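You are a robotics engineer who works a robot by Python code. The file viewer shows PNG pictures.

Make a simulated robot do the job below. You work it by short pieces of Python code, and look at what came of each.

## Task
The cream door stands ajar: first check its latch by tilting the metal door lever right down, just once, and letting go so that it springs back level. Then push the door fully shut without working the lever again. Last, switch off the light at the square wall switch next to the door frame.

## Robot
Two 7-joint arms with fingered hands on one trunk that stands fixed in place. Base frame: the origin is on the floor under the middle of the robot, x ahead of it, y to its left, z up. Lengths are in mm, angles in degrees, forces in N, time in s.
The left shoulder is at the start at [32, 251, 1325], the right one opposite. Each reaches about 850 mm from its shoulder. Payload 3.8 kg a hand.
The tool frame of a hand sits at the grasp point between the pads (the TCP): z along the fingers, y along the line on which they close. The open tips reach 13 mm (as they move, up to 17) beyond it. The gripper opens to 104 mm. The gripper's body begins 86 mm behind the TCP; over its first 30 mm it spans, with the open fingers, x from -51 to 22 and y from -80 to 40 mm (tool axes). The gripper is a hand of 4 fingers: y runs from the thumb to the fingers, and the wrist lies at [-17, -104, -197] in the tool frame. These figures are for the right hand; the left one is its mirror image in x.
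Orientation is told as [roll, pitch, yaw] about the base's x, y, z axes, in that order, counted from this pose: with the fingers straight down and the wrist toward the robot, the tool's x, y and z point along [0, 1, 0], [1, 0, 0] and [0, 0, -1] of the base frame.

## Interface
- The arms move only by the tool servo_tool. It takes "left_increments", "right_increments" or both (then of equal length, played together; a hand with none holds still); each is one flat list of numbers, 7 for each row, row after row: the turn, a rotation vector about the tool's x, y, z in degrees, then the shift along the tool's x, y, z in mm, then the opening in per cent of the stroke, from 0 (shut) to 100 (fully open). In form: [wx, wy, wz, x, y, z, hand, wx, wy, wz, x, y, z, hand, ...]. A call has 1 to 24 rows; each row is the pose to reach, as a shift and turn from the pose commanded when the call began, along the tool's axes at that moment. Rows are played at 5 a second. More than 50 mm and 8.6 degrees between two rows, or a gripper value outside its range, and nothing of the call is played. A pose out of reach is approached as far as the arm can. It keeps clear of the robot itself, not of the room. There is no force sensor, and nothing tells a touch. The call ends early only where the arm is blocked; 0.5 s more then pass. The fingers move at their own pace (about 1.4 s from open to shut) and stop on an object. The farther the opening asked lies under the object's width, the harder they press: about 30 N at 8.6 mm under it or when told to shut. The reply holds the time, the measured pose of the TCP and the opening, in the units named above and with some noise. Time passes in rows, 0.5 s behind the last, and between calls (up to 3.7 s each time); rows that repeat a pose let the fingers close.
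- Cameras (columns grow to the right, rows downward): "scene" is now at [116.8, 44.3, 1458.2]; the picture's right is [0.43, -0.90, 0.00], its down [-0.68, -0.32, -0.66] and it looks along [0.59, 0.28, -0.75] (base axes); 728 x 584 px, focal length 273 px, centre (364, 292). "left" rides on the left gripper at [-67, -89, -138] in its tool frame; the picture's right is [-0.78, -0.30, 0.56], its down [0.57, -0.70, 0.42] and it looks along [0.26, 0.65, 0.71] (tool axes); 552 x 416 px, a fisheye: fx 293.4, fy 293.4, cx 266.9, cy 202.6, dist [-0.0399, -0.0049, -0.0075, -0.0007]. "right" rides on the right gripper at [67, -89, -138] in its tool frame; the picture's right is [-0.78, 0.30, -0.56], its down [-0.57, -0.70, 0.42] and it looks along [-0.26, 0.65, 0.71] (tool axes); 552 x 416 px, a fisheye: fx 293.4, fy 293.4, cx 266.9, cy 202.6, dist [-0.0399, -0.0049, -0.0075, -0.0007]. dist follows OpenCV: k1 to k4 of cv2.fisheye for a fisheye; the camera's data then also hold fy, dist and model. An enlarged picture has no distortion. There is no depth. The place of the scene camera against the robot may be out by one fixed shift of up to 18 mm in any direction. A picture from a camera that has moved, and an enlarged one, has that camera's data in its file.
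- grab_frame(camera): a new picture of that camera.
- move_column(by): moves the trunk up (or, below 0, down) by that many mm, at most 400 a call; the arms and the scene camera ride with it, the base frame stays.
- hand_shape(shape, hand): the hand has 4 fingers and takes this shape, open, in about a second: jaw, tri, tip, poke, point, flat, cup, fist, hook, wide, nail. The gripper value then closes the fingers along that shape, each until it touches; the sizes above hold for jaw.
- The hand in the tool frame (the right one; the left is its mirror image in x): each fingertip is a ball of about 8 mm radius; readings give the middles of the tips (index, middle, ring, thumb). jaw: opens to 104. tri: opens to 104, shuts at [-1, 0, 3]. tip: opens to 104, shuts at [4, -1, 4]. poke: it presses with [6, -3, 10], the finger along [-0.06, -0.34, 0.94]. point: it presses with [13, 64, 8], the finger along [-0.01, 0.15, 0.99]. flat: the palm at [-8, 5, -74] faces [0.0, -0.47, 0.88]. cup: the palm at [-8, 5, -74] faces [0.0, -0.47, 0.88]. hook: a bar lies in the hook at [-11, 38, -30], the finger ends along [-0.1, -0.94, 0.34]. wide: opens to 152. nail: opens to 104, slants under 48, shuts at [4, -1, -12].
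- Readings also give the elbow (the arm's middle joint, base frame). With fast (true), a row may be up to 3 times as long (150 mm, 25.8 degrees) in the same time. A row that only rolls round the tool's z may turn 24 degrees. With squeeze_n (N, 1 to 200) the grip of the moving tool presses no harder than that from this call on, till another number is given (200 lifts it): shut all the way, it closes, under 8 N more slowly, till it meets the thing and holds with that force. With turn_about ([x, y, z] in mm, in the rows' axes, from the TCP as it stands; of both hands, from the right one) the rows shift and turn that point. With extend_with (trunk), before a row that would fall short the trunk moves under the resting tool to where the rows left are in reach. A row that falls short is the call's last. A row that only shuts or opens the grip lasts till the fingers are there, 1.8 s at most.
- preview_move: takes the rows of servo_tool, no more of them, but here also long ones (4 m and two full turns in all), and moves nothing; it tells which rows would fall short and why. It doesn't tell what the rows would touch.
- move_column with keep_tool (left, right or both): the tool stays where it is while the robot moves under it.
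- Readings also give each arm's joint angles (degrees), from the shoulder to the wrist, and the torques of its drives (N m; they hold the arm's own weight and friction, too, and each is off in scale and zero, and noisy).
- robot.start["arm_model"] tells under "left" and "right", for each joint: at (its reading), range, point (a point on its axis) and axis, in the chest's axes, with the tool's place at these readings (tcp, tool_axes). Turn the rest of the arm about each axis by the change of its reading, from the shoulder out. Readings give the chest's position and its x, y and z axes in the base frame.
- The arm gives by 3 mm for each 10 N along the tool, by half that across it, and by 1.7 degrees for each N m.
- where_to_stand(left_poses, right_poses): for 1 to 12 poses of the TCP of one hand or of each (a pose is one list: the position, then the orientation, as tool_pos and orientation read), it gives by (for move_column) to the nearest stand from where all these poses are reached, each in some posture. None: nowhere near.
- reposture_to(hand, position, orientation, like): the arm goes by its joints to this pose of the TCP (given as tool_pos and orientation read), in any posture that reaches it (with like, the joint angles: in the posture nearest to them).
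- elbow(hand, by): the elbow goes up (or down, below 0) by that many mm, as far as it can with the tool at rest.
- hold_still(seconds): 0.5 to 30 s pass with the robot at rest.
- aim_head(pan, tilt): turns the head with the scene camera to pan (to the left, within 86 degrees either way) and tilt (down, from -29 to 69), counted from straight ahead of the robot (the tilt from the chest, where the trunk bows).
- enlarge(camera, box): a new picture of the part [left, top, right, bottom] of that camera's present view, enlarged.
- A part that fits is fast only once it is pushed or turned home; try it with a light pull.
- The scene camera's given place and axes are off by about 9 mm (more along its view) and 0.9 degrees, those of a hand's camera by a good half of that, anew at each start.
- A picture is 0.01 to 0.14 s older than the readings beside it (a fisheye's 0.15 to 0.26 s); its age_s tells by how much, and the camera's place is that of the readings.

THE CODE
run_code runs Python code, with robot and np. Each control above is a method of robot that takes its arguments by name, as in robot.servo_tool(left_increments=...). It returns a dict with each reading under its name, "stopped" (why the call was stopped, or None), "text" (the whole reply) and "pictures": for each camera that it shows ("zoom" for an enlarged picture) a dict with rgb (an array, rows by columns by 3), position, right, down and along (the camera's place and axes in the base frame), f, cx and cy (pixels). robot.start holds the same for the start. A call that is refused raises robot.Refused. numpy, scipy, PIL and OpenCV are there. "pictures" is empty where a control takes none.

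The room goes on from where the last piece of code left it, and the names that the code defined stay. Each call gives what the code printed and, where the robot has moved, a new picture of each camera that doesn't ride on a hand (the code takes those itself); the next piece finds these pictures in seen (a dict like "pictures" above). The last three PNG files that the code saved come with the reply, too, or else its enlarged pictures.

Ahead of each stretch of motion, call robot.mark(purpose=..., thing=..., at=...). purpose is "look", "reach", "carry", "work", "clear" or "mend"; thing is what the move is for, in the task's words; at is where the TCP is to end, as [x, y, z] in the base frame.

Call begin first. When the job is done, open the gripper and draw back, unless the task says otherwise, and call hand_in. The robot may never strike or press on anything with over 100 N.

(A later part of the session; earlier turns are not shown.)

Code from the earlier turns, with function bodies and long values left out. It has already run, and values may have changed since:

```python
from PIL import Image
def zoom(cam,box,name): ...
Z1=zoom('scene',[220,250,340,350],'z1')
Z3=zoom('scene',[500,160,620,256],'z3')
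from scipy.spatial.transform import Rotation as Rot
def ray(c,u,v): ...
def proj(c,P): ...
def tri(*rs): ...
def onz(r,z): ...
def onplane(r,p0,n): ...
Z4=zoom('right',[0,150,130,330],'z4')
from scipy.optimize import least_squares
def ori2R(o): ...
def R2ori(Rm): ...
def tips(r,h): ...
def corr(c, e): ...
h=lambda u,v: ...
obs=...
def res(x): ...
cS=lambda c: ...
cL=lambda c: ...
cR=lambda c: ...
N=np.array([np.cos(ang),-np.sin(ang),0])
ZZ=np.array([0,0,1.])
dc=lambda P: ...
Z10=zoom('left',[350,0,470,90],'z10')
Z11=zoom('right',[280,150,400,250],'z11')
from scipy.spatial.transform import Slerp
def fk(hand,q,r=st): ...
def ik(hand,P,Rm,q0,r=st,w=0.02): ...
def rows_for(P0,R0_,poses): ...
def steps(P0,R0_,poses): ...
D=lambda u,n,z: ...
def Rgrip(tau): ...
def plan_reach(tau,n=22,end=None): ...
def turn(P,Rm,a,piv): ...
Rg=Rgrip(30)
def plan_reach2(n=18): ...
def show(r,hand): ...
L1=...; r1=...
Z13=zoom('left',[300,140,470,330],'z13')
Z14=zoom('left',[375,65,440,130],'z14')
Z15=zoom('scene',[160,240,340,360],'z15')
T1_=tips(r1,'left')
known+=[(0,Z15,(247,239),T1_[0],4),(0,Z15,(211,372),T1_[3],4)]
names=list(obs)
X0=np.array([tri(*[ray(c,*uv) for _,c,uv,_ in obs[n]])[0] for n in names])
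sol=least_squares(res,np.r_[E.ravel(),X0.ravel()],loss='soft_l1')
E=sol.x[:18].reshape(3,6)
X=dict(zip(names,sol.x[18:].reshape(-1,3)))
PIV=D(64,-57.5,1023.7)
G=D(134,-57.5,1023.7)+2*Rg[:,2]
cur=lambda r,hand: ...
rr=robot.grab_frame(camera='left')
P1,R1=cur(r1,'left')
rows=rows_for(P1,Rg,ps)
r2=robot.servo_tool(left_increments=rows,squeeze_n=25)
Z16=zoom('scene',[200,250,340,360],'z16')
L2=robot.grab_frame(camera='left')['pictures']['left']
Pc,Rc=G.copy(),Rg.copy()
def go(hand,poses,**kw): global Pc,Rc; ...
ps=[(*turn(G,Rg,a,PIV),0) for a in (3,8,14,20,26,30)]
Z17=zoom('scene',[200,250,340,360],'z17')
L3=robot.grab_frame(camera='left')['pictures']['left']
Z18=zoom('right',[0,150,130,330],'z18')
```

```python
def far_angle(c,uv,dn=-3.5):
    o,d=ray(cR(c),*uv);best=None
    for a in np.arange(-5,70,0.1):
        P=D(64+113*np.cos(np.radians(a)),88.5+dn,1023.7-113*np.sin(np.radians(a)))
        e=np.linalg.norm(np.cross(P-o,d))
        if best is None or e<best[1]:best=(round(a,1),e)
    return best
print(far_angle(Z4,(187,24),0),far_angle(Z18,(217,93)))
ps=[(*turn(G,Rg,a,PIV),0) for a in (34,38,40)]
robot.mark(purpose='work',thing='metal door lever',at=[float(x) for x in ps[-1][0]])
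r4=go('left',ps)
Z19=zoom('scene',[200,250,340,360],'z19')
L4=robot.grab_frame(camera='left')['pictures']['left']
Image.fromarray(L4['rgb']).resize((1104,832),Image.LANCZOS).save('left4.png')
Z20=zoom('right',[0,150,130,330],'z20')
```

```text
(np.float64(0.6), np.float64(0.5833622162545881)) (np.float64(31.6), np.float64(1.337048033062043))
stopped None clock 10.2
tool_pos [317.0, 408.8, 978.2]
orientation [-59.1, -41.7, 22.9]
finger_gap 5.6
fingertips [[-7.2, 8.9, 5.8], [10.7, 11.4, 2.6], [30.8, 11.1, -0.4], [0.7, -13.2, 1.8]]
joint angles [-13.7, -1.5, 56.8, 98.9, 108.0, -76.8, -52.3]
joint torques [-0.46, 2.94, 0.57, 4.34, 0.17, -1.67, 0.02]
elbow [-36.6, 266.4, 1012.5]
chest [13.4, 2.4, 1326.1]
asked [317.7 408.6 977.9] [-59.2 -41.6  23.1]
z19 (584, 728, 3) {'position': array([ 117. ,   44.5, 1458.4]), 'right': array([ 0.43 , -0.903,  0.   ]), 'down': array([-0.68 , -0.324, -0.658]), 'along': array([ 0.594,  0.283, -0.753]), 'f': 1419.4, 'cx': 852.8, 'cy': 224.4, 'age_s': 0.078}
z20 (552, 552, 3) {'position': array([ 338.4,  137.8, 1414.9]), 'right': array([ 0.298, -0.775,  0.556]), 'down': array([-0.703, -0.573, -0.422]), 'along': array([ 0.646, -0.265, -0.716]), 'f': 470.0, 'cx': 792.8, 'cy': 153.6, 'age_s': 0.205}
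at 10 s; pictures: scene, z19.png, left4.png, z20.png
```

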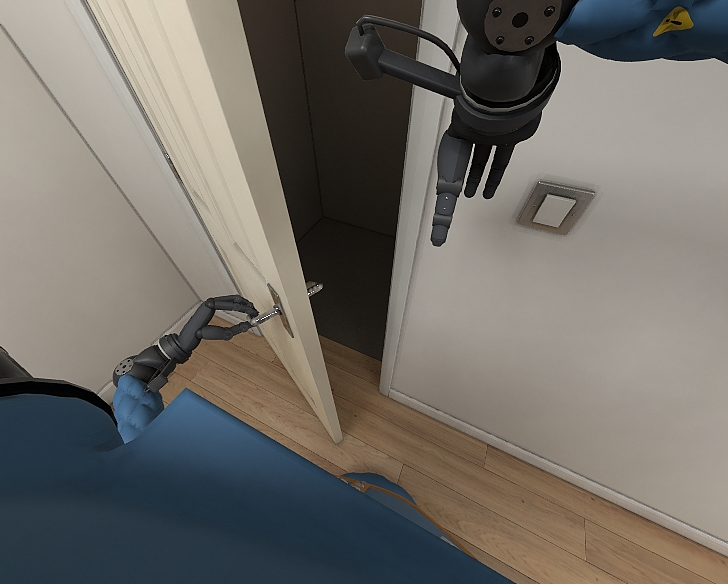

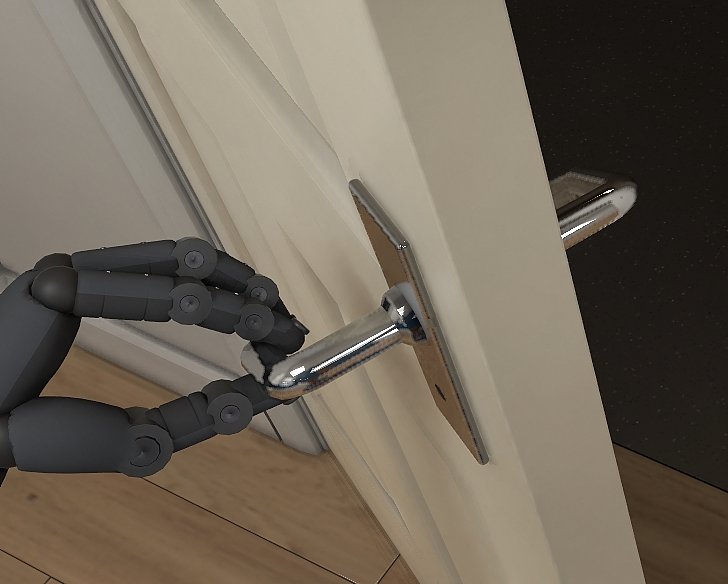

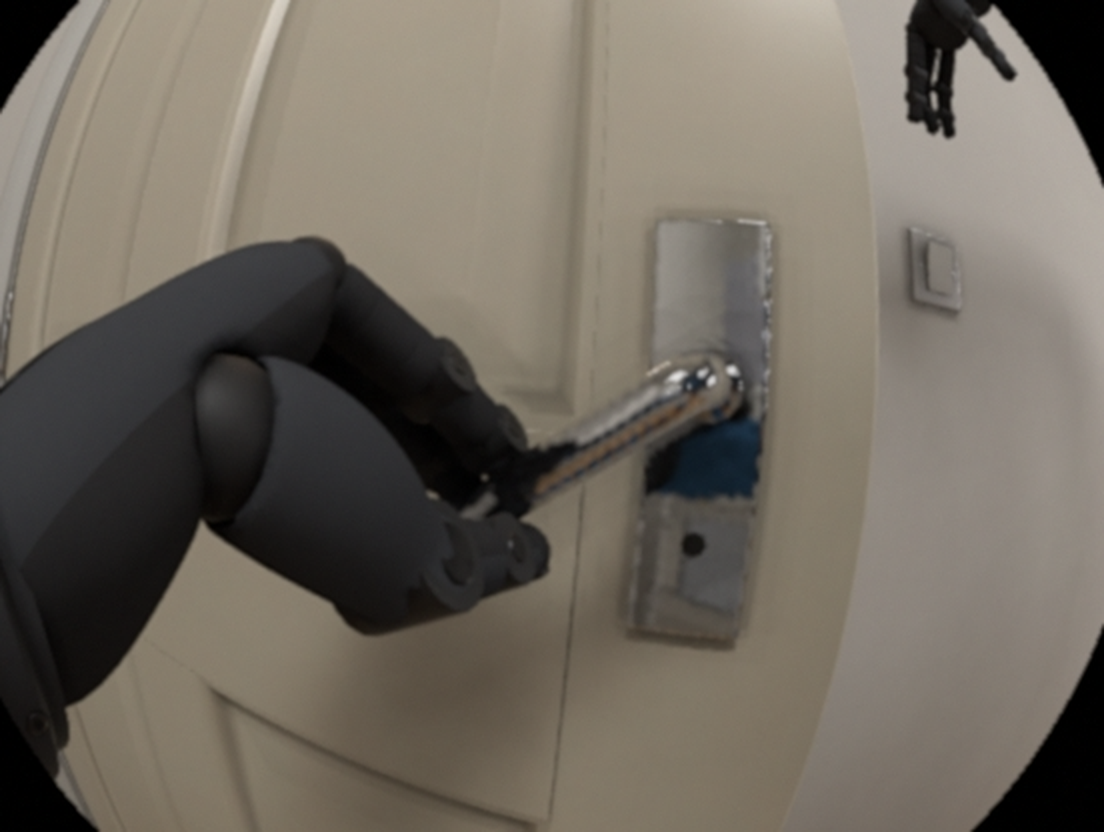

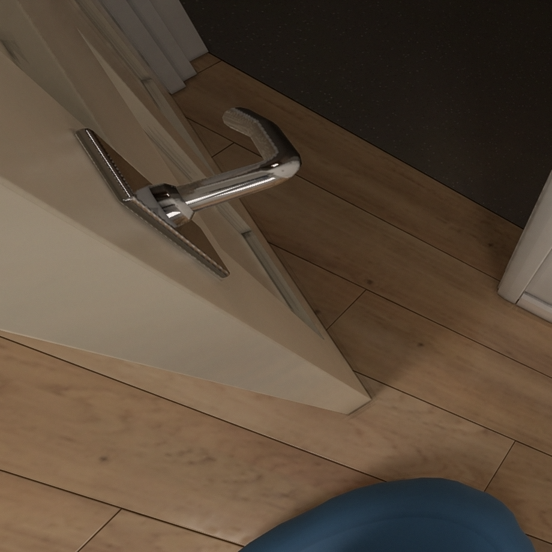

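```python
print(far_angle(Z20,(232,116)))
ps=[(*turn(G,Rg,a,PIV),0) for a in (43.5,46.5)]
robot.mark(purpose='work',thing='metal door lever',at=[float(x) for x in ps[-1][0]])
r5=go('left',ps)
Z21=zoom('scene',[200,250,340,360],'z21')
L5=robot.grab_frame(camera='left')['pictures']['left']
Image.fromarray(L5['rgb']).resize((1104,832),Image.LANCZOS).save('left5.png')
Z22=zoom('right',[0,150,130,330],'z22')
```

```text
(np.float64(41.1), np.float64(1.3246564652361172))
stopped None clock 11.1
tool_pos [313.6, 402.9, 971.1]
orientation [-64.4, -36.7, 26.7]
finger_gap 2.2
fingertips [[-6.9, 4.4, 4.2], [10.6, 5.2, 1.6], [30.0, 5.1, -1.5], [0.9, -1.0, -0.7]]
joint angles [-17.0, -0.5, 53.2, 98.3, 110.8, -72.8, -48.6]
joint torques [0.66, 3.6, 1.8, 5.08, 0.46, -0.51, -0.06]
elbow [-54.0, 268.3, 1013.5]
chest [14.0, 3.0, 1324.4]
asked [315.4 403.6 972.2] [-64.6 -36.6  26.5]
z21 (584, 728, 3) {'position': array([ 116.1,   44.2, 1458.7]), 'right': array([ 0.43 , -0.903,  0.001]), 'down': array([-0.679, -0.324, -0.658]), 'along': array([ 0.595,  0.283, -0.753]), 'f': 1419.4, 'cx': 852.8, 'cy': 224.4, 'age_s': 0.069}
z22 (552, 552, 3) {'position': array([ 336.2,  138.3, 1414.9]), 'right': array([ 0.3  , -0.774,  0.557]), 'down': array([-0.702, -0.575, -0.421]), 'along': array([ 0.646, -0.265, -0.715]), 'f': 470.0, 'cx': 792.8, 'cy': 153.6, 'age_s': 0.229}
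at 11 s; pictures: scene, z21.png, left5.png, z22.png
```

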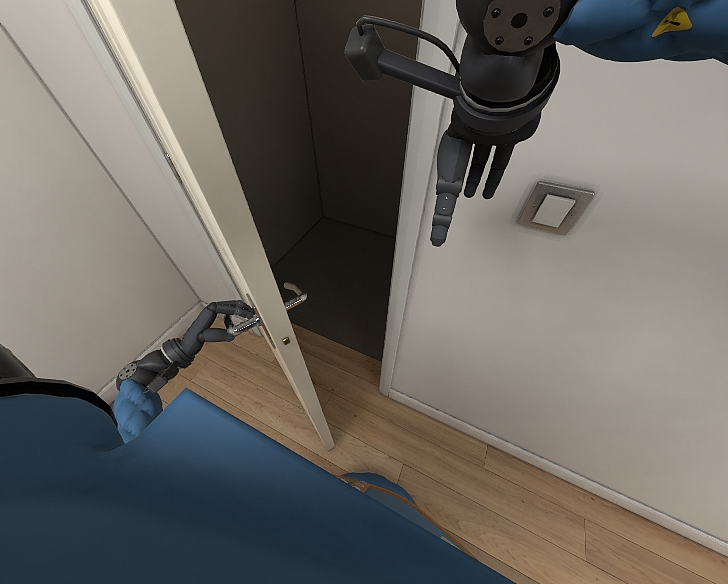

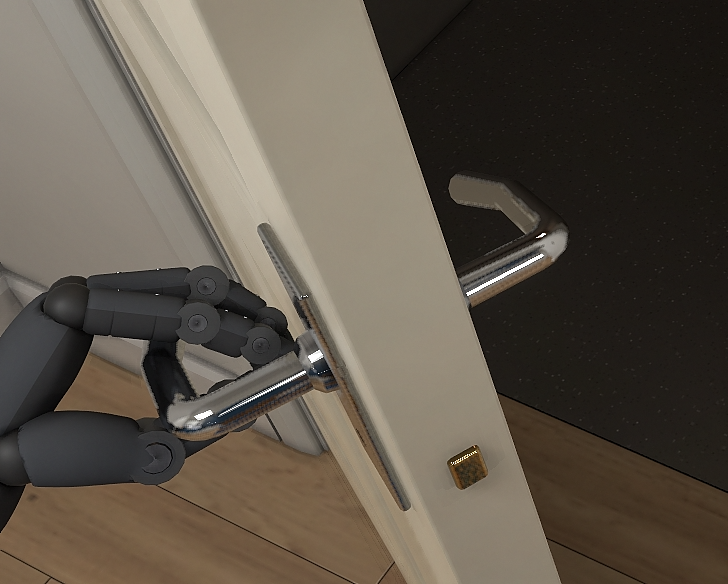

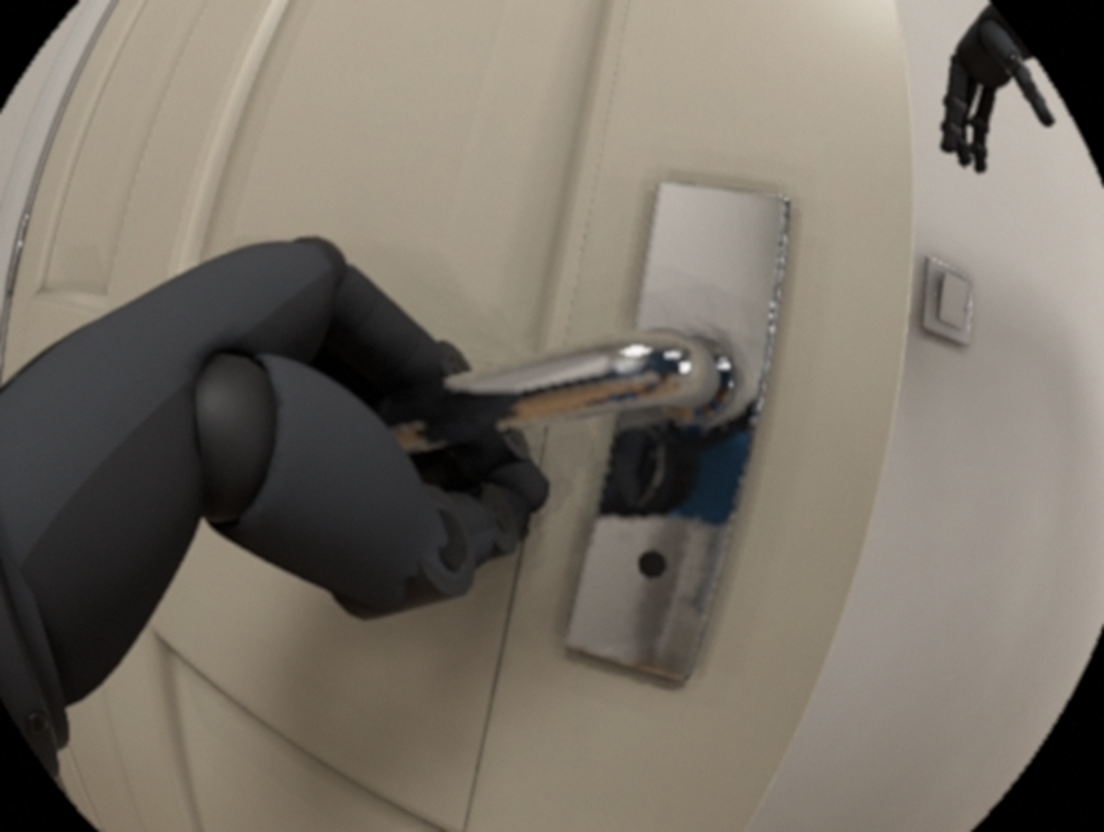

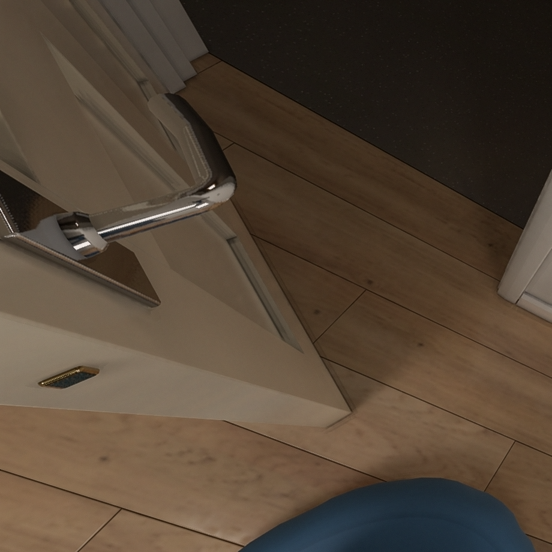

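```python
A=onz(ray(cS(Z21),304,297),1079.7);B=onz(ray(cS(Z21),407,508),931.5);print(dc(A),dc(B))
At=tri(ray(cS(Z21),304,297),ray(cL(L5),*h(789,199)));print(At,dc(At[0]))
print('elbow',dc(tri(ray(cS(Z21),186,420),ray(cL(L5),*h(668,372)))[0]),'far tip',dc(tri(ray(cS(Z21),458,187),ray(cR(Z22),160,103))[0]),'far elbow',dc(tri(ray(cS(Z21),551,238),ray(cR(Z22),220,187))[0]))
print('tips',[dc(t) for t in tips(r5,'left')])
P5,R5=cur(r5,'left')
print('door foot corner now',onz(ray(cR(Z22),352,412),7.5),'before',onz(ray(cR(Z4),373,399),7.5))
# latch protrusion
for nm,c,uv,pl in (('rest',Z16,(569.5,410.5),(407,242)),('31',Z17,(554.5,398.5),(403,244)),('now',Z21,(465,457),(304,297))):
    print(nm,dc(onz(ray(cS(c),*uv),1014))-dc(onz(ray(cS(c),*pl),1079.7)))
Z23=zoom('left',[160,120,400,330],'z23')
```

```text
[  46.   -44.5 1079.7] [ 46.6 -44.2 931.5]
(array([ 297.781,  339.399, 1080.14 ]), array([0.224, 0.224])) [  45.9  -44.6 1080.1]
elbow [  69.6  -96.9 1021.3] far tip [160.8  54.3 967.1] far elbow [  68.8   57.8 1011.8]
tips [array([106.6, -51.2, 977.3]), array([120.1, -53.2, 966. ]), array([134.6, -56. , 953. ]), array([110.3, -58.2, 970.1])]
door foot corner now [317.192 278.135   7.5  ] before [352.439 266.228   7.5  ]
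rest [-54.7  21.7 -65.7]
31 [-46.6  21.7 -65.7]
now [-48.   20.4 -65.7]
z23 (552, 552, 3) {'position': array([ 141.1,  424.2, 1015.4]), 'right': array([-0.083, -0.978,  0.192]), 'down': array([-0.068, -0.186, -0.98 ]), 'along': array([ 0.994, -0.095, -0.051]), 'f': 579.0, 'cx': 240.8, 'cy': 218.6, 'age_s': 0.196}
at 11 s; pictures: z23.png
```

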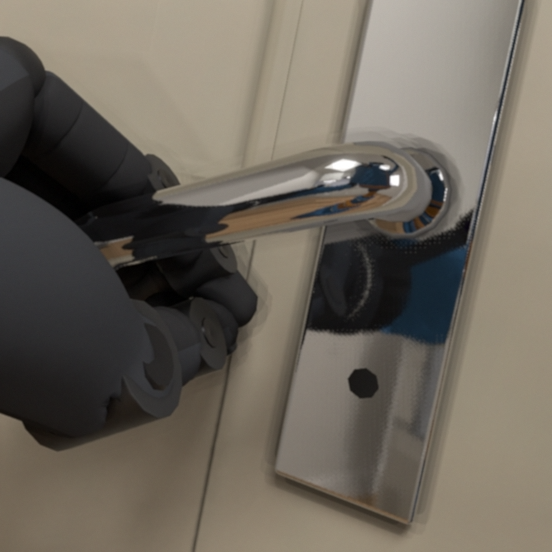

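```python
H=D(762,0,0);print('hinge',H)
def doorframe(deg):
    a=np.radians(deg);u=np.array([np.sin(a),np.cos(a),0]);n=np.array([np.cos(a),-np.sin(a),0]);return H-762*u,u,n
C1,U1,N1=doorframe(28.3)
D1=lambda u,n,z:C1+u*U1+n*N1+z*ZZ
dc1=lambda P:np.array([(P-C1)@U1,(P-C1)@N1,P[2]]).round(1)
print(dc1(At[0]),dc1(Pc))
ps=[]
for a,dn,g in ((44.5,-3,12),(39,-8,26),(30,-13,40),(21.6,-18,54),(13.2,-25,68),(5,-36,72)):
    P,Rm=turn(G,Rg,a,PIV);ps.append((P+dn*N1,Rm,g))
Rp=ori2R([0,-62,-27])
for (u,n,z),a,g in (((131,-71,1028),1,72),((124,-88,1043),0,66),((111,-95,1066),0,52),((95,-90,1093),0,38),((80,-76,1117),0,24),((68,-58,1134),0,10),((62,-44,1140),0,0),((60,-38,1140),0,0)):
    k=(len(ps)-5)/8
    Rm=Slerp([0,1],Rot.from_matrix([turn(G,Rg,a,PIV)[1],Rp]))(k).as_matrix()
    ps.append((D1(u,n,z),Rm,g))
print(steps(Pc,Rc,ps))
for P,Rm,g in ps:
    yy=max(5,8+0.51*g);print(dc1(P),'finger',dc1(P+Rm@[-8,yy,4]),'thumb',dc1(P+Rm@[0,-yy,3]))
pv=robot.preview_move(left_increments=rows_for(Pc,Rc,ps));print(pv['text'])
if 'every row is in reach' in pv['text']:
    robot.mark(purpose='clear',thing='metal door lever',at=[float(x) for x in ps[-1][0]])
    r6=go('left',ps)
    Z24=zoom('scene',[180,230,340,370],'z24')
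    L6=robot.grab_frame(camera='left')['pictures']['left']
    Image.fromarray(L6['rgb']).resize((1104,832),Image.LANCZOS).save('left6.png')
    Z25=zoom('right',[0,150,130,330],'z25')
```

```text
hinge [640.835 969.607   0.   ]
[  44.5   -3.3 1080.1] [109.3 -18.2 972.2]
[(3.9, 2.0), (8.5, 5.5), (12.2, 9.0), (11.5, 8.4), (12.5, 8.4), (14.9, 8.2), (19.2, 4.1), (23.7, 0.9), (27.3, 0.4), (31.8, 0.4), (31.6, 0.4), (27.5, 0.4), (16.4, 0.4), (6.3, 0.4)]
[111.1 -21.3 973.9] finger [113.2 -10.9 986.8] thumb [101.2 -25.2 964.1]
[115.6 -26.6 978.9] finger [120.5 -12.8 996.7] thumb [102.7 -33.9 963.4]
[122.  -32.  987.8] finger [ 127.3  -14.6 1011.4] thumb [108.3 -42.8 965.2]
[126.6 -37.2 997. ] finger [ 130.9  -16.2 1026.7] thumb [113.8 -51.7 967. ]
[ 129.8  -44.4 1006.7] finger [ 131.4  -19.7 1042.6] thumb [119.9 -62.6 969.3]
[ 131.5  -55.5 1016.6] finger [ 128.2  -29.4 1053.9] thumb [126.8 -75.  976.5]
[ 131.  -71. 1028.] finger [ 124.9  -45.  1065. ] thumb [129.3 -90.5 987.7]
[ 124.  -88. 1043.] finger [ 117.2  -63.6 1077.3] thumb [ 123.1 -105.9 1005.3]
[ 111.  -95. 1066.] finger [ 103.9  -74.3 1094.2] thumb [ 110.4 -109.2 1034.4]
[  95.  -90. 1093.] finger [  87.7  -72.9 1115. ] thumb [  94.6 -100.6 1067.6]
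[  80.  -76. 1117.] finger [  72.5  -62.5 1132.8] thumb [  79.7  -83.1 1097.8]
[  68.  -58. 1134.] finger [  60.3  -48.  1143.6] thumb [  67.9  -61.6 1121.1]
[  62.  -44. 1140.] finger [  54.2  -36.5 1145.2] thumb [  62.   -45.1 1131.5]
[  60.  -38. 1140.] finger [  52.2  -30.5 1145.2] thumb [  60.   -39.1 1131.5]
every row is in reach
left fingertips at the last pose, as now bent (base frame): [[275.0, 360.0, 1142.0], [283.0, 376.0, 1144.0], [289.0, 394.0, 1145.0], [273.0, 369.0, 1139.0]]
Traceback (most recent call last):
  File "code18", line 23, in <module>
    r6=go('left',ps)
  File "code14", line 6, in go
    r=robot.servo_tool(**{hand+'_increments':rows},**kw)
Refused: row 3 steps farther than a row can; nothing moved
at 11 s; pictures: scene
```

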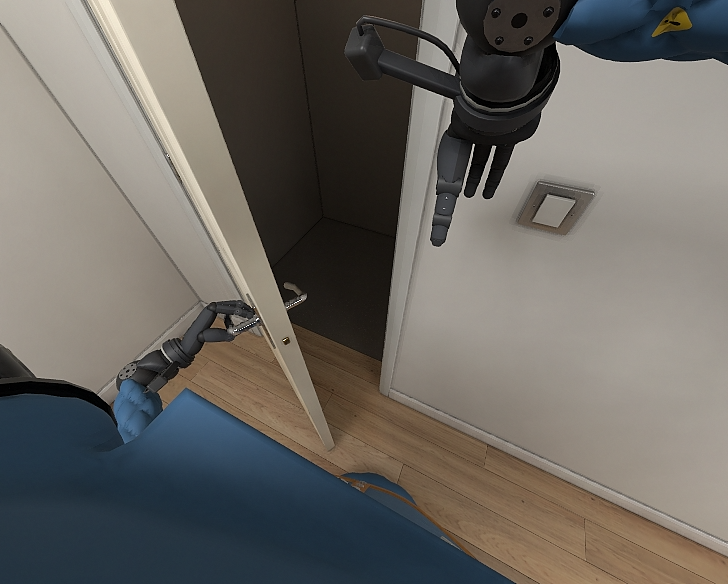

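```python
ps=[]
for a,dn,g in ((44,-3,12),(38,-8,26),(30,-13,40),(21.8,-18,54),(13.6,-25,68),(5.4,-36,72)):
    P,Rm=turn(G,Rg,a,PIV);ps.append((P+dn*N1,Rm,g))
for (u,n,z),a,g in (((131,-73,1028),1,72),((124,-93,1043),0,66),((111,-103,1066),0,52),((95,-100,1093),0,38),((80,-87,1117),0,24),((68,-70,1134),0,10),((62,-56,1140),0,0),((60,-50,1140),0,0)):
    k=(len(ps)-5)/8
    Rm=Slerp([0,1],Rot.from_matrix([turn(G,Rg,a,PIV)[1],Rp]))(k).as_matrix()
    ps.append((D1(u,n,z),Rm,g))
print(steps(Pc,Rc,ps))
robot.mark(purpose='clear',thing='metal door lever',at=[float(x) for x in ps[-1][0]])
r6=go('left',ps)
Z24=zoom('scene',[180,230,340,370],'z24')
L6=robot.grab_frame(camera='left')['pictures']['left']
Image.fromarray(L6['rgb']).resize((1104,832),Image.LANCZOS).save('left6.png')
Z25=zoom('right',[0,150,130,330],'z25')
```

```text
[(4.4, 2.5), (9.0, 6.0), (11.1, 8.0), (11.3, 8.2), (12.3, 8.2), (14.9, 8.2), (21.2, 4.5), (26.0, 0.9), (28.2, 0.4), (31.5, 0.4), (31.1, 0.4), (26.9, 0.4), (16.4, 0.4), (6.3, 0.4)]
stopped None clock 14.5
tool_pos [263.0, 374.3, 1140.4]
orientation [-0.2, -62.0, -26.6]
finger_gap 5.1
fingertips [[-8.5, 10.2, 4.0], [11.4, 10.6, 3.9], [30.5, 9.8, 0.2], [0.0, -12.1, 3.6]]
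joint angles [-24.0, -1.3, 64.8, 132.9, 117.7, -74.3, -63.6]
joint torques [-0.94, 3.01, 2.52, 4.5, 0.73, 0.54, -0.07]
elbow [-94.3, 267.6, 1027.3]
chest [13.7, 0.6, 1323.1]
asked [ 264.   375.2 1140. ] [ -0. -62. -27.]
z24 (584, 728, 3) {'position': array([ 116.2,   43.9, 1457.7]), 'right': array([ 0.43 , -0.903,  0.   ]), 'down': array([-0.679, -0.324, -0.658]), 'along': array([ 0.595,  0.283, -0.753]), 'f': 1138.6, 'cx': 797.8, 'cy': 258.6, 'age_s': 0.092}
z25 (552, 552, 3) {'position': array([ 336.6,  138.1, 1415.4]), 'right': array([ 0.299, -0.775,  0.557]), 'down': array([-0.702, -0.574, -0.421]), 'along': array([ 0.646, -0.265, -0.716]), 'f': 470.0, 'cx': 792.8, 'cy': 153.6, 'age_s': 0.22}
at 14 s; pictures: scene, z24.png, left6.png, z25.png
```

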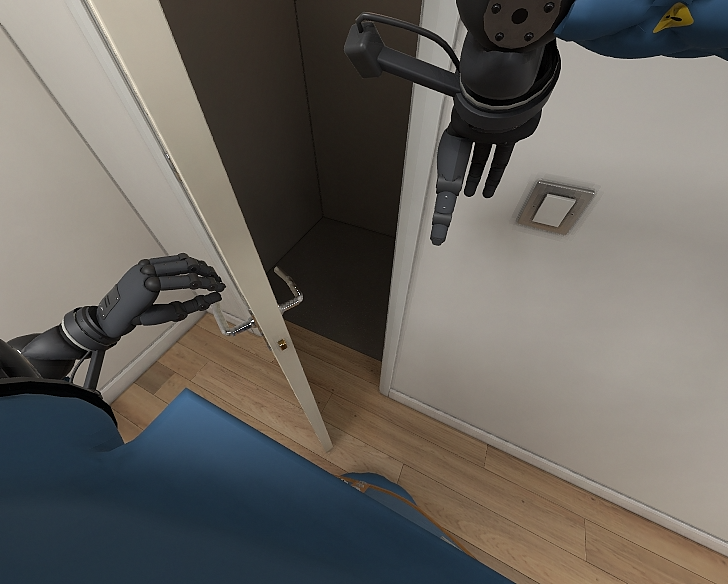

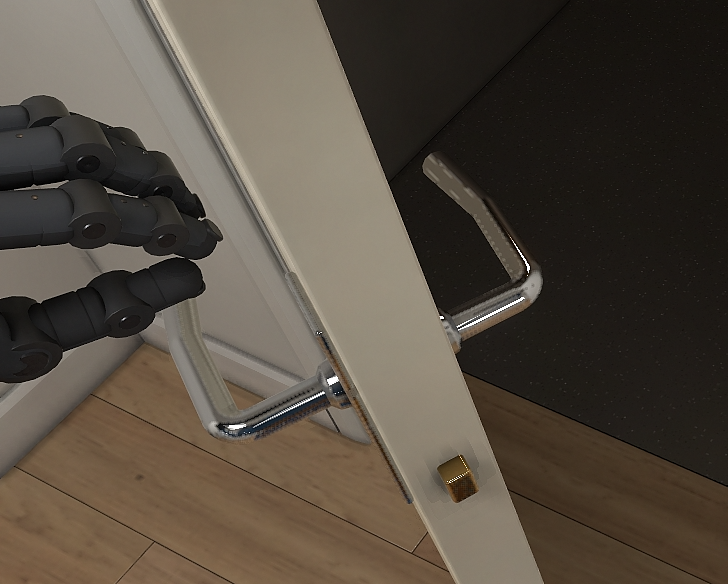

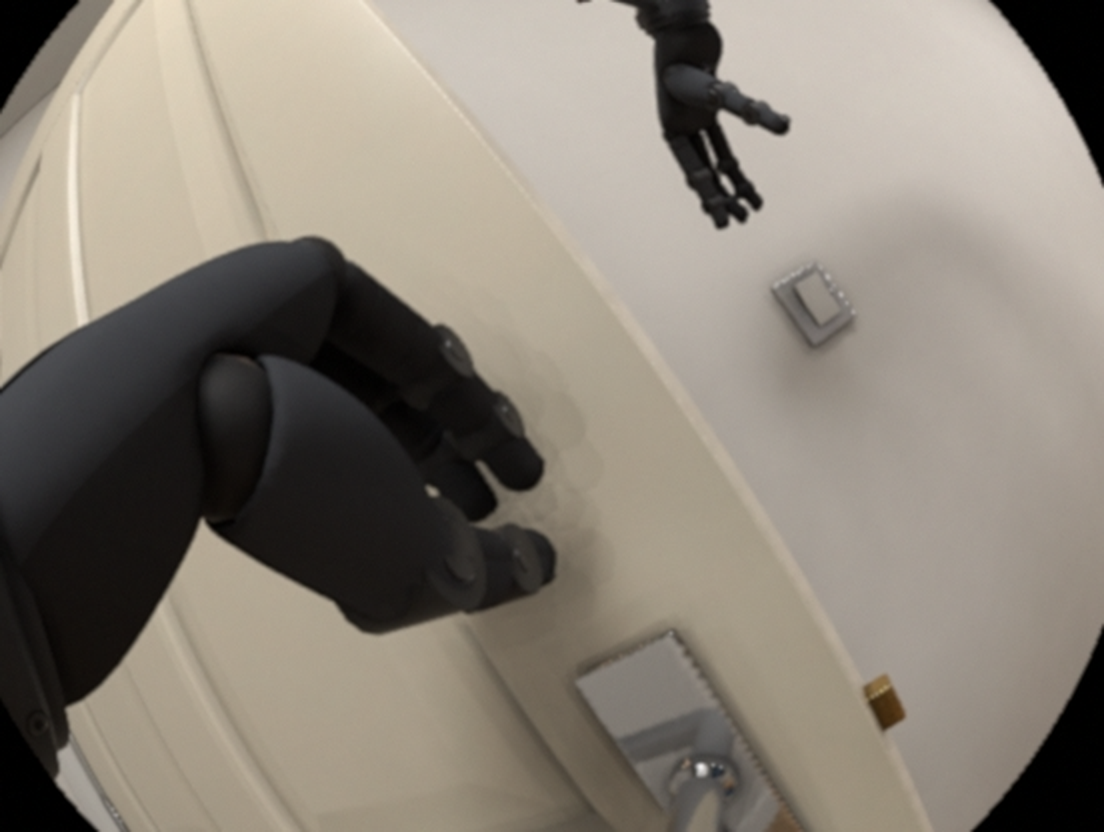

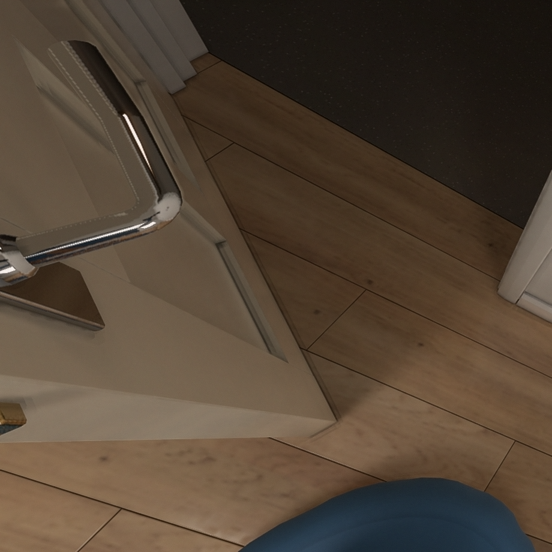

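```python
At2=tri(ray(cS(Z24),319,333),ray(cL(L6),*h(672,632)));print(At2,dc1(At2[0]))
print('far tip',dc1(tri(ray(cS(Z24),433,165),ray(cR(Z25),80,47))[0]),'far elbow',dc1(tri(ray(cS(Z24),527,285),ray(cR(Z25),166,205))[0]))
print('jamb foot',[onz(ray(cR(Z25),*uv),0).round() for uv in [(208,52),(190,63),(196,75),(183,81),(185,89),(170,95)]])
print('threshold',[onz(ray(cR(Z25),*uv),0).round() for uv in [(220,59),(520,228),(499,291),(517,304)]])
# hinge from the plate's corner at two door angles
print(X['ptn'],At[0],At2[0])
Z26=zoom('scene',[140,120,200,190],'z26')
Z27=zoom('scene',[190,270,290,360],'z27')
Z28=zoom('right',[0,120,60,210],'z28')
```

```text
(array([ 283.387,  347.14 , 1079.828]), array([0.286, 0.286])) [  44.5  -19.6 1079.8]
far tip [ 179.4   76.8 1015.1] far elbow [  67.3   78.2 1018.7]
jamb foot [array([ 799., 1025.,    0.]), array([ 759., 1021.,    0.]), array([743., 993.,   0.]), array([719., 995.,   0.]), array([707., 978.,   0.]), array([682., 982.,   0.])]
threshold [array([799., 999.,   0.]), array([800., 257.,   0.]), array([640., 199.,   0.]), array([633., 144.,   0.])]
[ 335.064  320.652 1079.74 ] [ 297.781  339.399 1080.14 ] [ 283.387  347.14  1079.828]
z26 (584, 728, 3) {'position': array([ 116.2,   43.9, 1457.7]), 'right': array([ 0.43 , -0.903,  0.   ]), 'down': array([-0.679, -0.324, -0.658]), 'along': array([ 0.595,  0.283, -0.753]), 'f': 2277.3, 'cx': 1982.5, 'cy': 1435.0, 'age_s': 0.092}
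z27 (584, 728, 3) {'position': array([ 116.2,   43.9, 1457.7]), 'right': array([ 0.43 , -0.903,  0.   ]), 'down': array([-0.679, -0.324, -0.658]), 'along': array([ 0.595,  0.283, -0.753]), 'f': 1771.2, 'cx': 1168.6, 'cy': 142.8, 'age_s': 0.092}
z28 (552, 552, 3) {'position': array([ 336.6,  138.1, 1415.4]), 'right': array([ 0.299, -0.775,  0.557]), 'down': array([-0.702, -0.574, -0.421]), 'along': array([ 0.646, -0.265, -0.716]), 'f': 877.7, 'cx': 1324.8, 'cy': 463.6, 'age_s': 0.22}
at 14 s; pictures: z26.png, z27.png, z28.png
```

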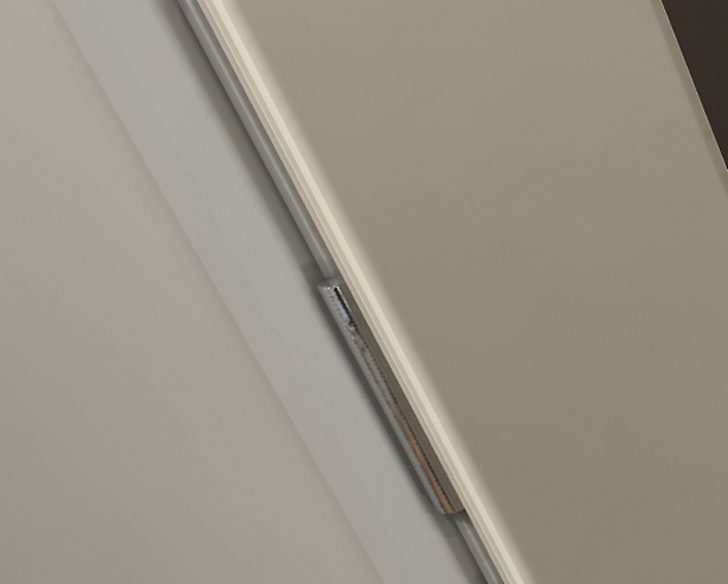

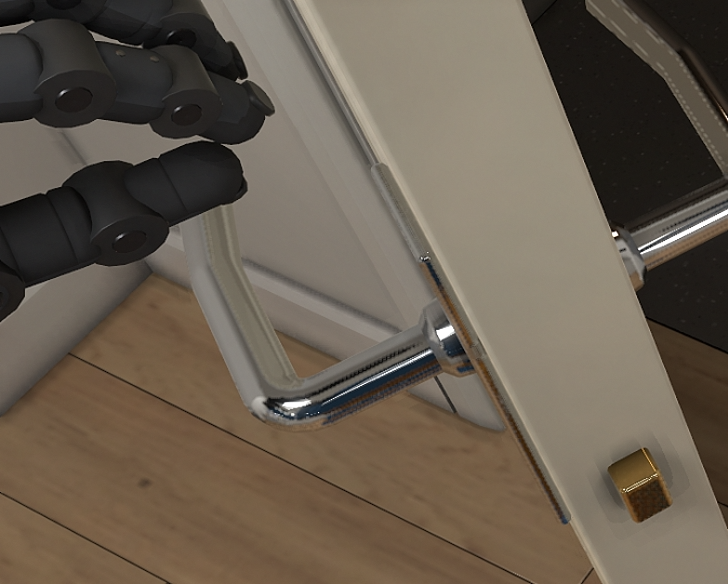

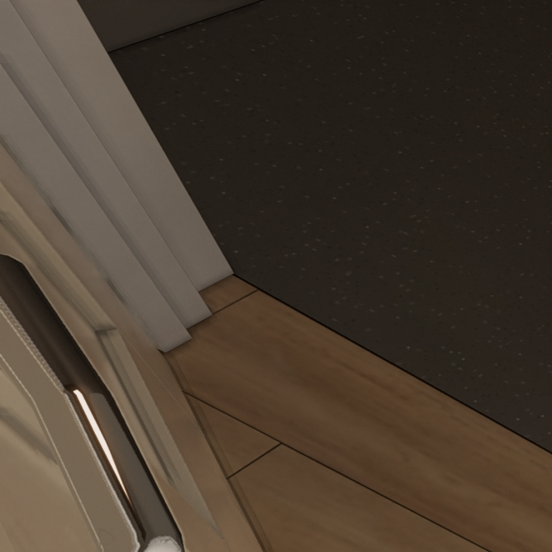

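```python
def pushpose(th):
    c,u,n=doorframe(th);return c+60*u-15.3*n+1140*ZZ,ori2R([0,-62,-min(27,max(0,th)*27/30)])
v=np.array([6,9,10,12,15,18,21,23,24,24,24,24,24,24,23,21,19,16,14,11,9,7,5,3.]);
th0=28.3+np.degrees((50-15.3)/702);th1=-0.4
ths=th0+(th1-th0)*np.cumsum(v)/v.sum()
ps=[(*pushpose(t),0) for t in ths]
print(steps(Pc,Rc,ps),ps[-1][0])
pv=robot.preview_move(left_increments=rows_for(Pc,Rc,ps));print(pv['text'])
if 'every row is in reach' in pv['text']:
    robot.mark(purpose='work',thing='cream door',at=[float(x) for x in ps[-1][0]])
    r7=go('left',ps)
    Z29=zoom('scene',[290,140,450,300],'z29')
    L7=robot.grab_frame(camera='left')['pictures']['left']
    Image.fromarray(L7['rgb']).resize((1104,832),Image.LANCZOS).save('left7.png')
    R7=robot.grab_frame(camera='right')['pictures']['right']
    Image.fromarray(R7['rgb']).resize((1104,832),Image.LANCZOS).save('right7.png')
```

```text
[(6.1, 0.0), (9.0, 0.1), (10.0, 0.7), (12.0, 0.9), (15.0, 1.1), (18.0, 1.3), (21.0, 1.5), (23.0, 1.7), (24.0, 1.8), (24.0, 1.8), (24.0, 1.8), (24.0, 1.8), (24.0, 1.8), (24.0, 1.8), (23.0, 1.7), (21.0, 1.5), (19.0, 1.4), (16.0, 1.2), (14.0, 1.0), (11.0, 0.8), (9.0, 0.7), (7.0, 0.5), (5.0, 0.2), (3.0, 0.0)] [ 630.436  267.517 1140.   ]
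every row is in reach
left fingertips at the last pose, as now bent (base frame): [[638.0, 258.0, 1147.0], [638.0, 277.0, 1147.0], [634.0, 296.0, 1149.0], [626.0, 266.0, 1128.0]]
stopped None clock 19.8
tool_pos [621.7, 265.6, 1143.3]
orientation [-0.4, -62.3, 0.7]
finger_gap 0.0
fingertips [[-6.3, 0.8, 3.8], [11.1, 3.0, 2.7], [30.5, 4.7, 1.6], [1.5, -3.1, 1.1]]
joint angles [14.5, -1.3, 6.4, 108.1, 16.2, -22.4, -16.6]
joint torques [15.46, 0.22, -0.57, 3.5, -0.03, 0.82, -0.1]
elbow [133.3, 246.8, 1016.1]
chest [11.0, 0.3, 1324.3]
asked [ 630.4  267.5 1140. ] [  0. -62.   0.]
z29 (584, 728, 3) {'position': array([ 113.2,   43.3, 1458.3]), 'right': array([ 0.43 , -0.903,  0.001]), 'down': array([-0.678, -0.324, -0.66 ]), 'along': array([ 0.596,  0.283, -0.751]), 'f': 996.3, 'cx': 342.1, 'cy': 554.8, 'age_s': 0.088}
at 20 s; pictures: scene, z29.png, left7.png, right7.png
```

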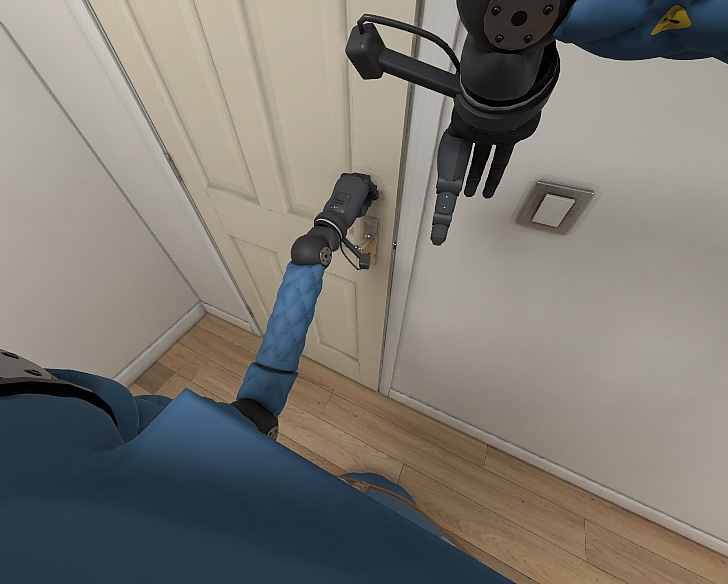

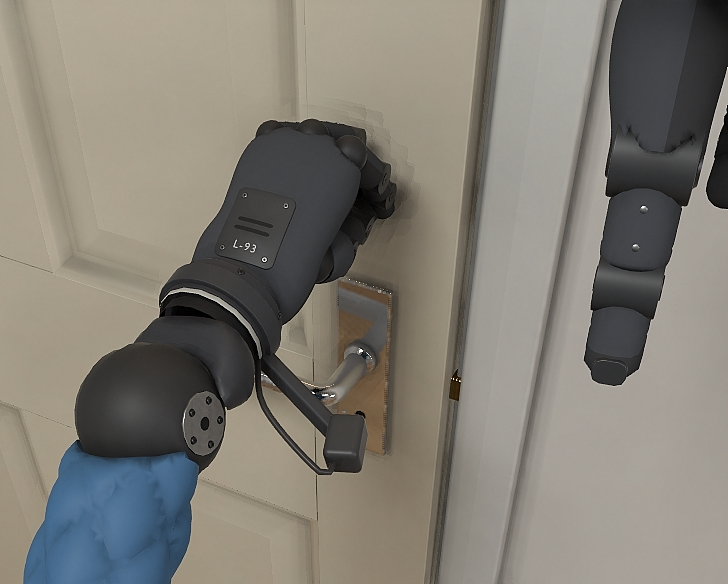

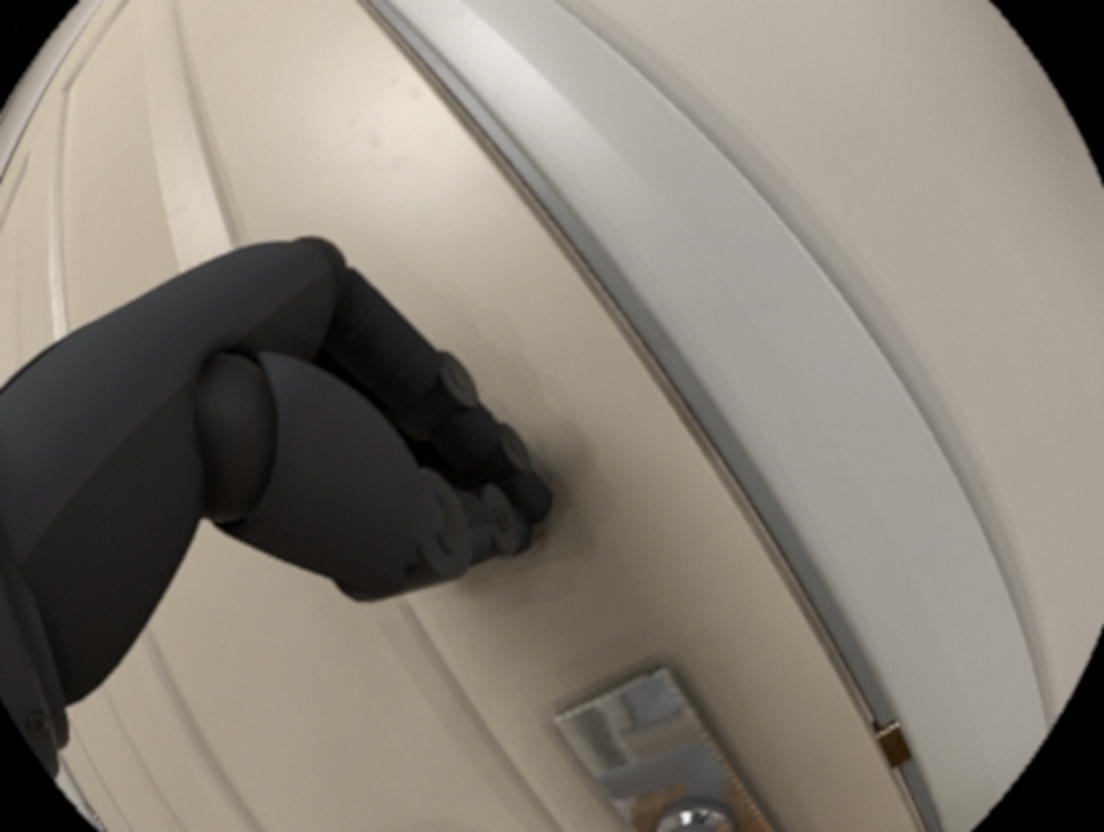

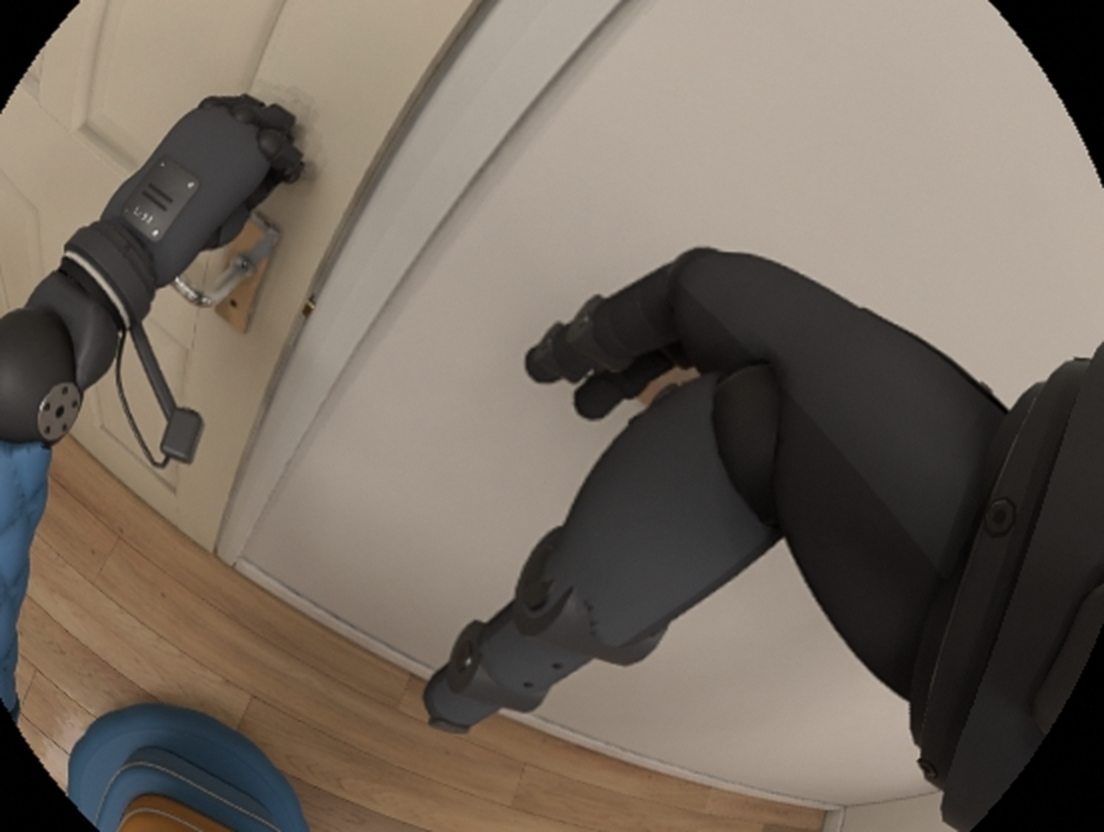

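```python
Z30=zoom('left',[400,330,490,416],'z30')
Z31=zoom('scene',[350,205,420,275],'z31')
Z32=zoom('right',[100,95,190,185],'z32')
def wrench(r,hand,base=None):
    q=np.array(r[hand+'_joint angles']);J=np.zeros((3,7));P0_=fk(hand,q,r)[0]
    for i in range(7):
        d=np.zeros(7);d[i]=0.1;J[:,i]=(fk(hand,q+d,r)[0]-P0_)/np.radians(0.1)/1000
    return J
print(wrench(r7,'left'))
print(tips(r7,'left'))
print(tri(ray(cS(Z29),390,291),ray(cL(L7),*h(665,668)),ray(cR(R7),*h(281,229))))
```

```text
z30 (552, 552, 3) {'position': array([ 458.7,  198.6, 1129. ]), 'right': array([ 0.359, -0.776, -0.518]), 'down': array([ 0.049,  0.57 , -0.82 ]), 'along': array([0.932, 0.269, 0.242]), 'f': 338.6, 'cx': -174.3, 'cy': -174.3, 'age_s': 0.164}
z31 (584, 728, 3) {'position': array([ 113.4,   43.5, 1458.3]), 'right': array([ 0.43 , -0.903,  0.001]), 'down': array([-0.678, -0.324, -0.66 ]), 'along': array([ 0.596,  0.283, -0.751]), 'f': 2277.3, 'cx': 188.8, 'cy': 725.8, 'age_s': 0.07}
z32 (552, 552, 3) {'position': array([ 335. ,  138.9, 1417.8]), 'right': array([ 0.299, -0.774,  0.558]), 'down': array([-0.702, -0.575, -0.421]), 'along': array([ 0.647, -0.266, -0.715]), 'f': 1295.5, 'cx': 900.9, 'cy': 606.2, 'age_s': 0.23}
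[[ 0.179 -0.003 -0.018 -0.129 -0.008  0.003 -0.003]
 [-0.     0.307  0.537  0.009 -0.112  0.063 -0.035]
 [ 0.592  0.014 -0.016  0.49   0.039  0.214  0.017]]
[[ 625.474  259.319 1142.262]
 [ 625.418  276.727 1144.665]
 [ 625.117  296.132 1146.619]
 [ 621.224  267.087 1140.039]]
(array([ 630.812,  253.798, 1079.815]), array([1.168, 1.008, 1.446]))
at 20 s; pictures: z30.png, z31.png, z32.png
```

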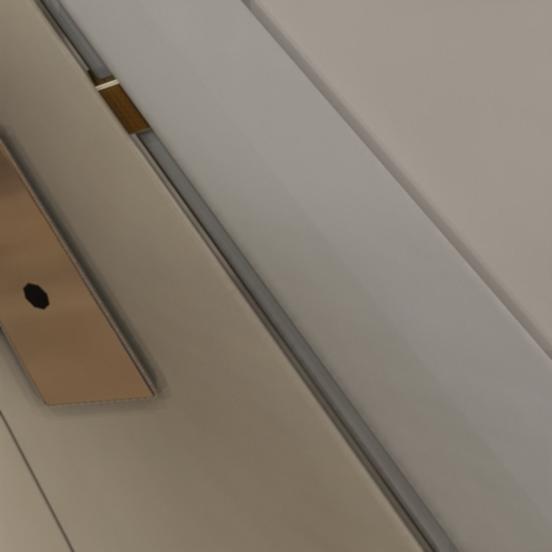

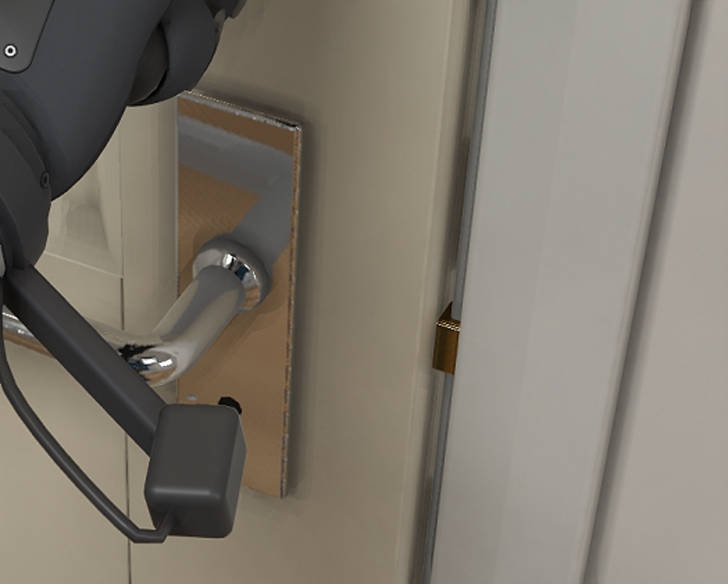

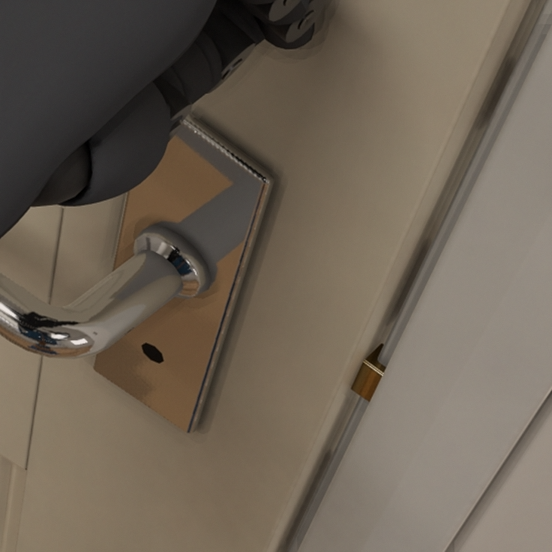

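```python
Pn=tri(ray(cS(Z31),298,127),ray(cL(L7),*h(665,668)),ray(cR(Z32),268,181));print('plate corner',Pn)
print('plate bottom',tri(ray(cS(Z31),283,496),ray(cL(Z30),155,395),ray(cR(Z32),190,430)))
print('key',tri(ray(cS(Z31),230,405),ray(cL(Z30),36,296),ray(cR(Z32),152,353)))
print('latch top inner',tri(ray(cS(Z31),437,322),ray(cL(Z30),97,88),ray(cR(Z32),365,361)))
pts=np.array([X['ptn'],At[0],At2[0],Pn[0]])[:,:2]
s=least_squares(lambda x:np.linalg.norm(pts-x[:2],axis=1)-x[2],[641,970,717]);print('circle',s.x,s.fun)
print('hinge ray',[onplane(ray(cS(Z26),328,288),[0,y,0],np.array([0,1.,0])).round(1) for y in (950,970,990)])
Z33=zoom('scene',[230,300,410,420],'z33')
Z34=zoom('right',[10,190,150,310],'z34')
Z35=zoom('scene',[100,60,300,300],'z35')
```

```text
plate corner (array([ 624.362,  251.544, 1082.042]), array([0.69 , 0.884, 1.57 ]))
plate bottom (array([624.676, 251.86 , 935.882]), array([1.222, 1.055, 1.562]))
key (array([619.599, 269.611, 973.806]), array([1.147, 1.125, 1.763]))
latch top inner (array([ 640.34 ,  209.088, 1014.315]), array([1.154, 0.604, 0.921]))
circle [649.636 997.129 746.013] [ 0.027 -0.085  0.058 -0.001]
hinge ray [array([ 621. ,  950. , 1109.4]), array([ 632.2,  970. , 1101.5]), array([ 643.4,  990. , 1093.7])]
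z33 (584, 728, 3) {'position': array([ 113.4,   43.5, 1458.3]), 'right': array([ 0.43 , -0.903,  0.001]), 'down': array([-0.678, -0.324, -0.66 ]), 'along': array([ 0.596,  0.283, -0.751]), 'f': 1104.0, 'cx': 542.0, 'cy': 17.0, 'age_s': 0.07}
z34 (552, 552, 3) {'position': array([ 335. ,  138.9, 1417.8]), 'right': array([ 0.299, -0.774,  0.558]), 'down': array([-0.702, -0.575, -0.421]), 'along': array([ 0.647, -0.266, -0.715]), 'f': 540.7, 'cx': 781.2, 'cy': 129.6, 'age_s': 0.23}
z35 (584, 728, 3) {'position': array([ 113.4,   43.5, 1458.3]), 'right': array([ 0.43 , -0.903,  0.001]), 'down': array([-0.678, -0.324, -0.66 ]), 'along': array([ 0.596,  0.283, -0.751]), 'f': 664.2, 'cx': 763.1, 'cy': 564.5, 'age_s': 0.07}
at 20 s; pictures: z33.png, z34.png, z35.png
```

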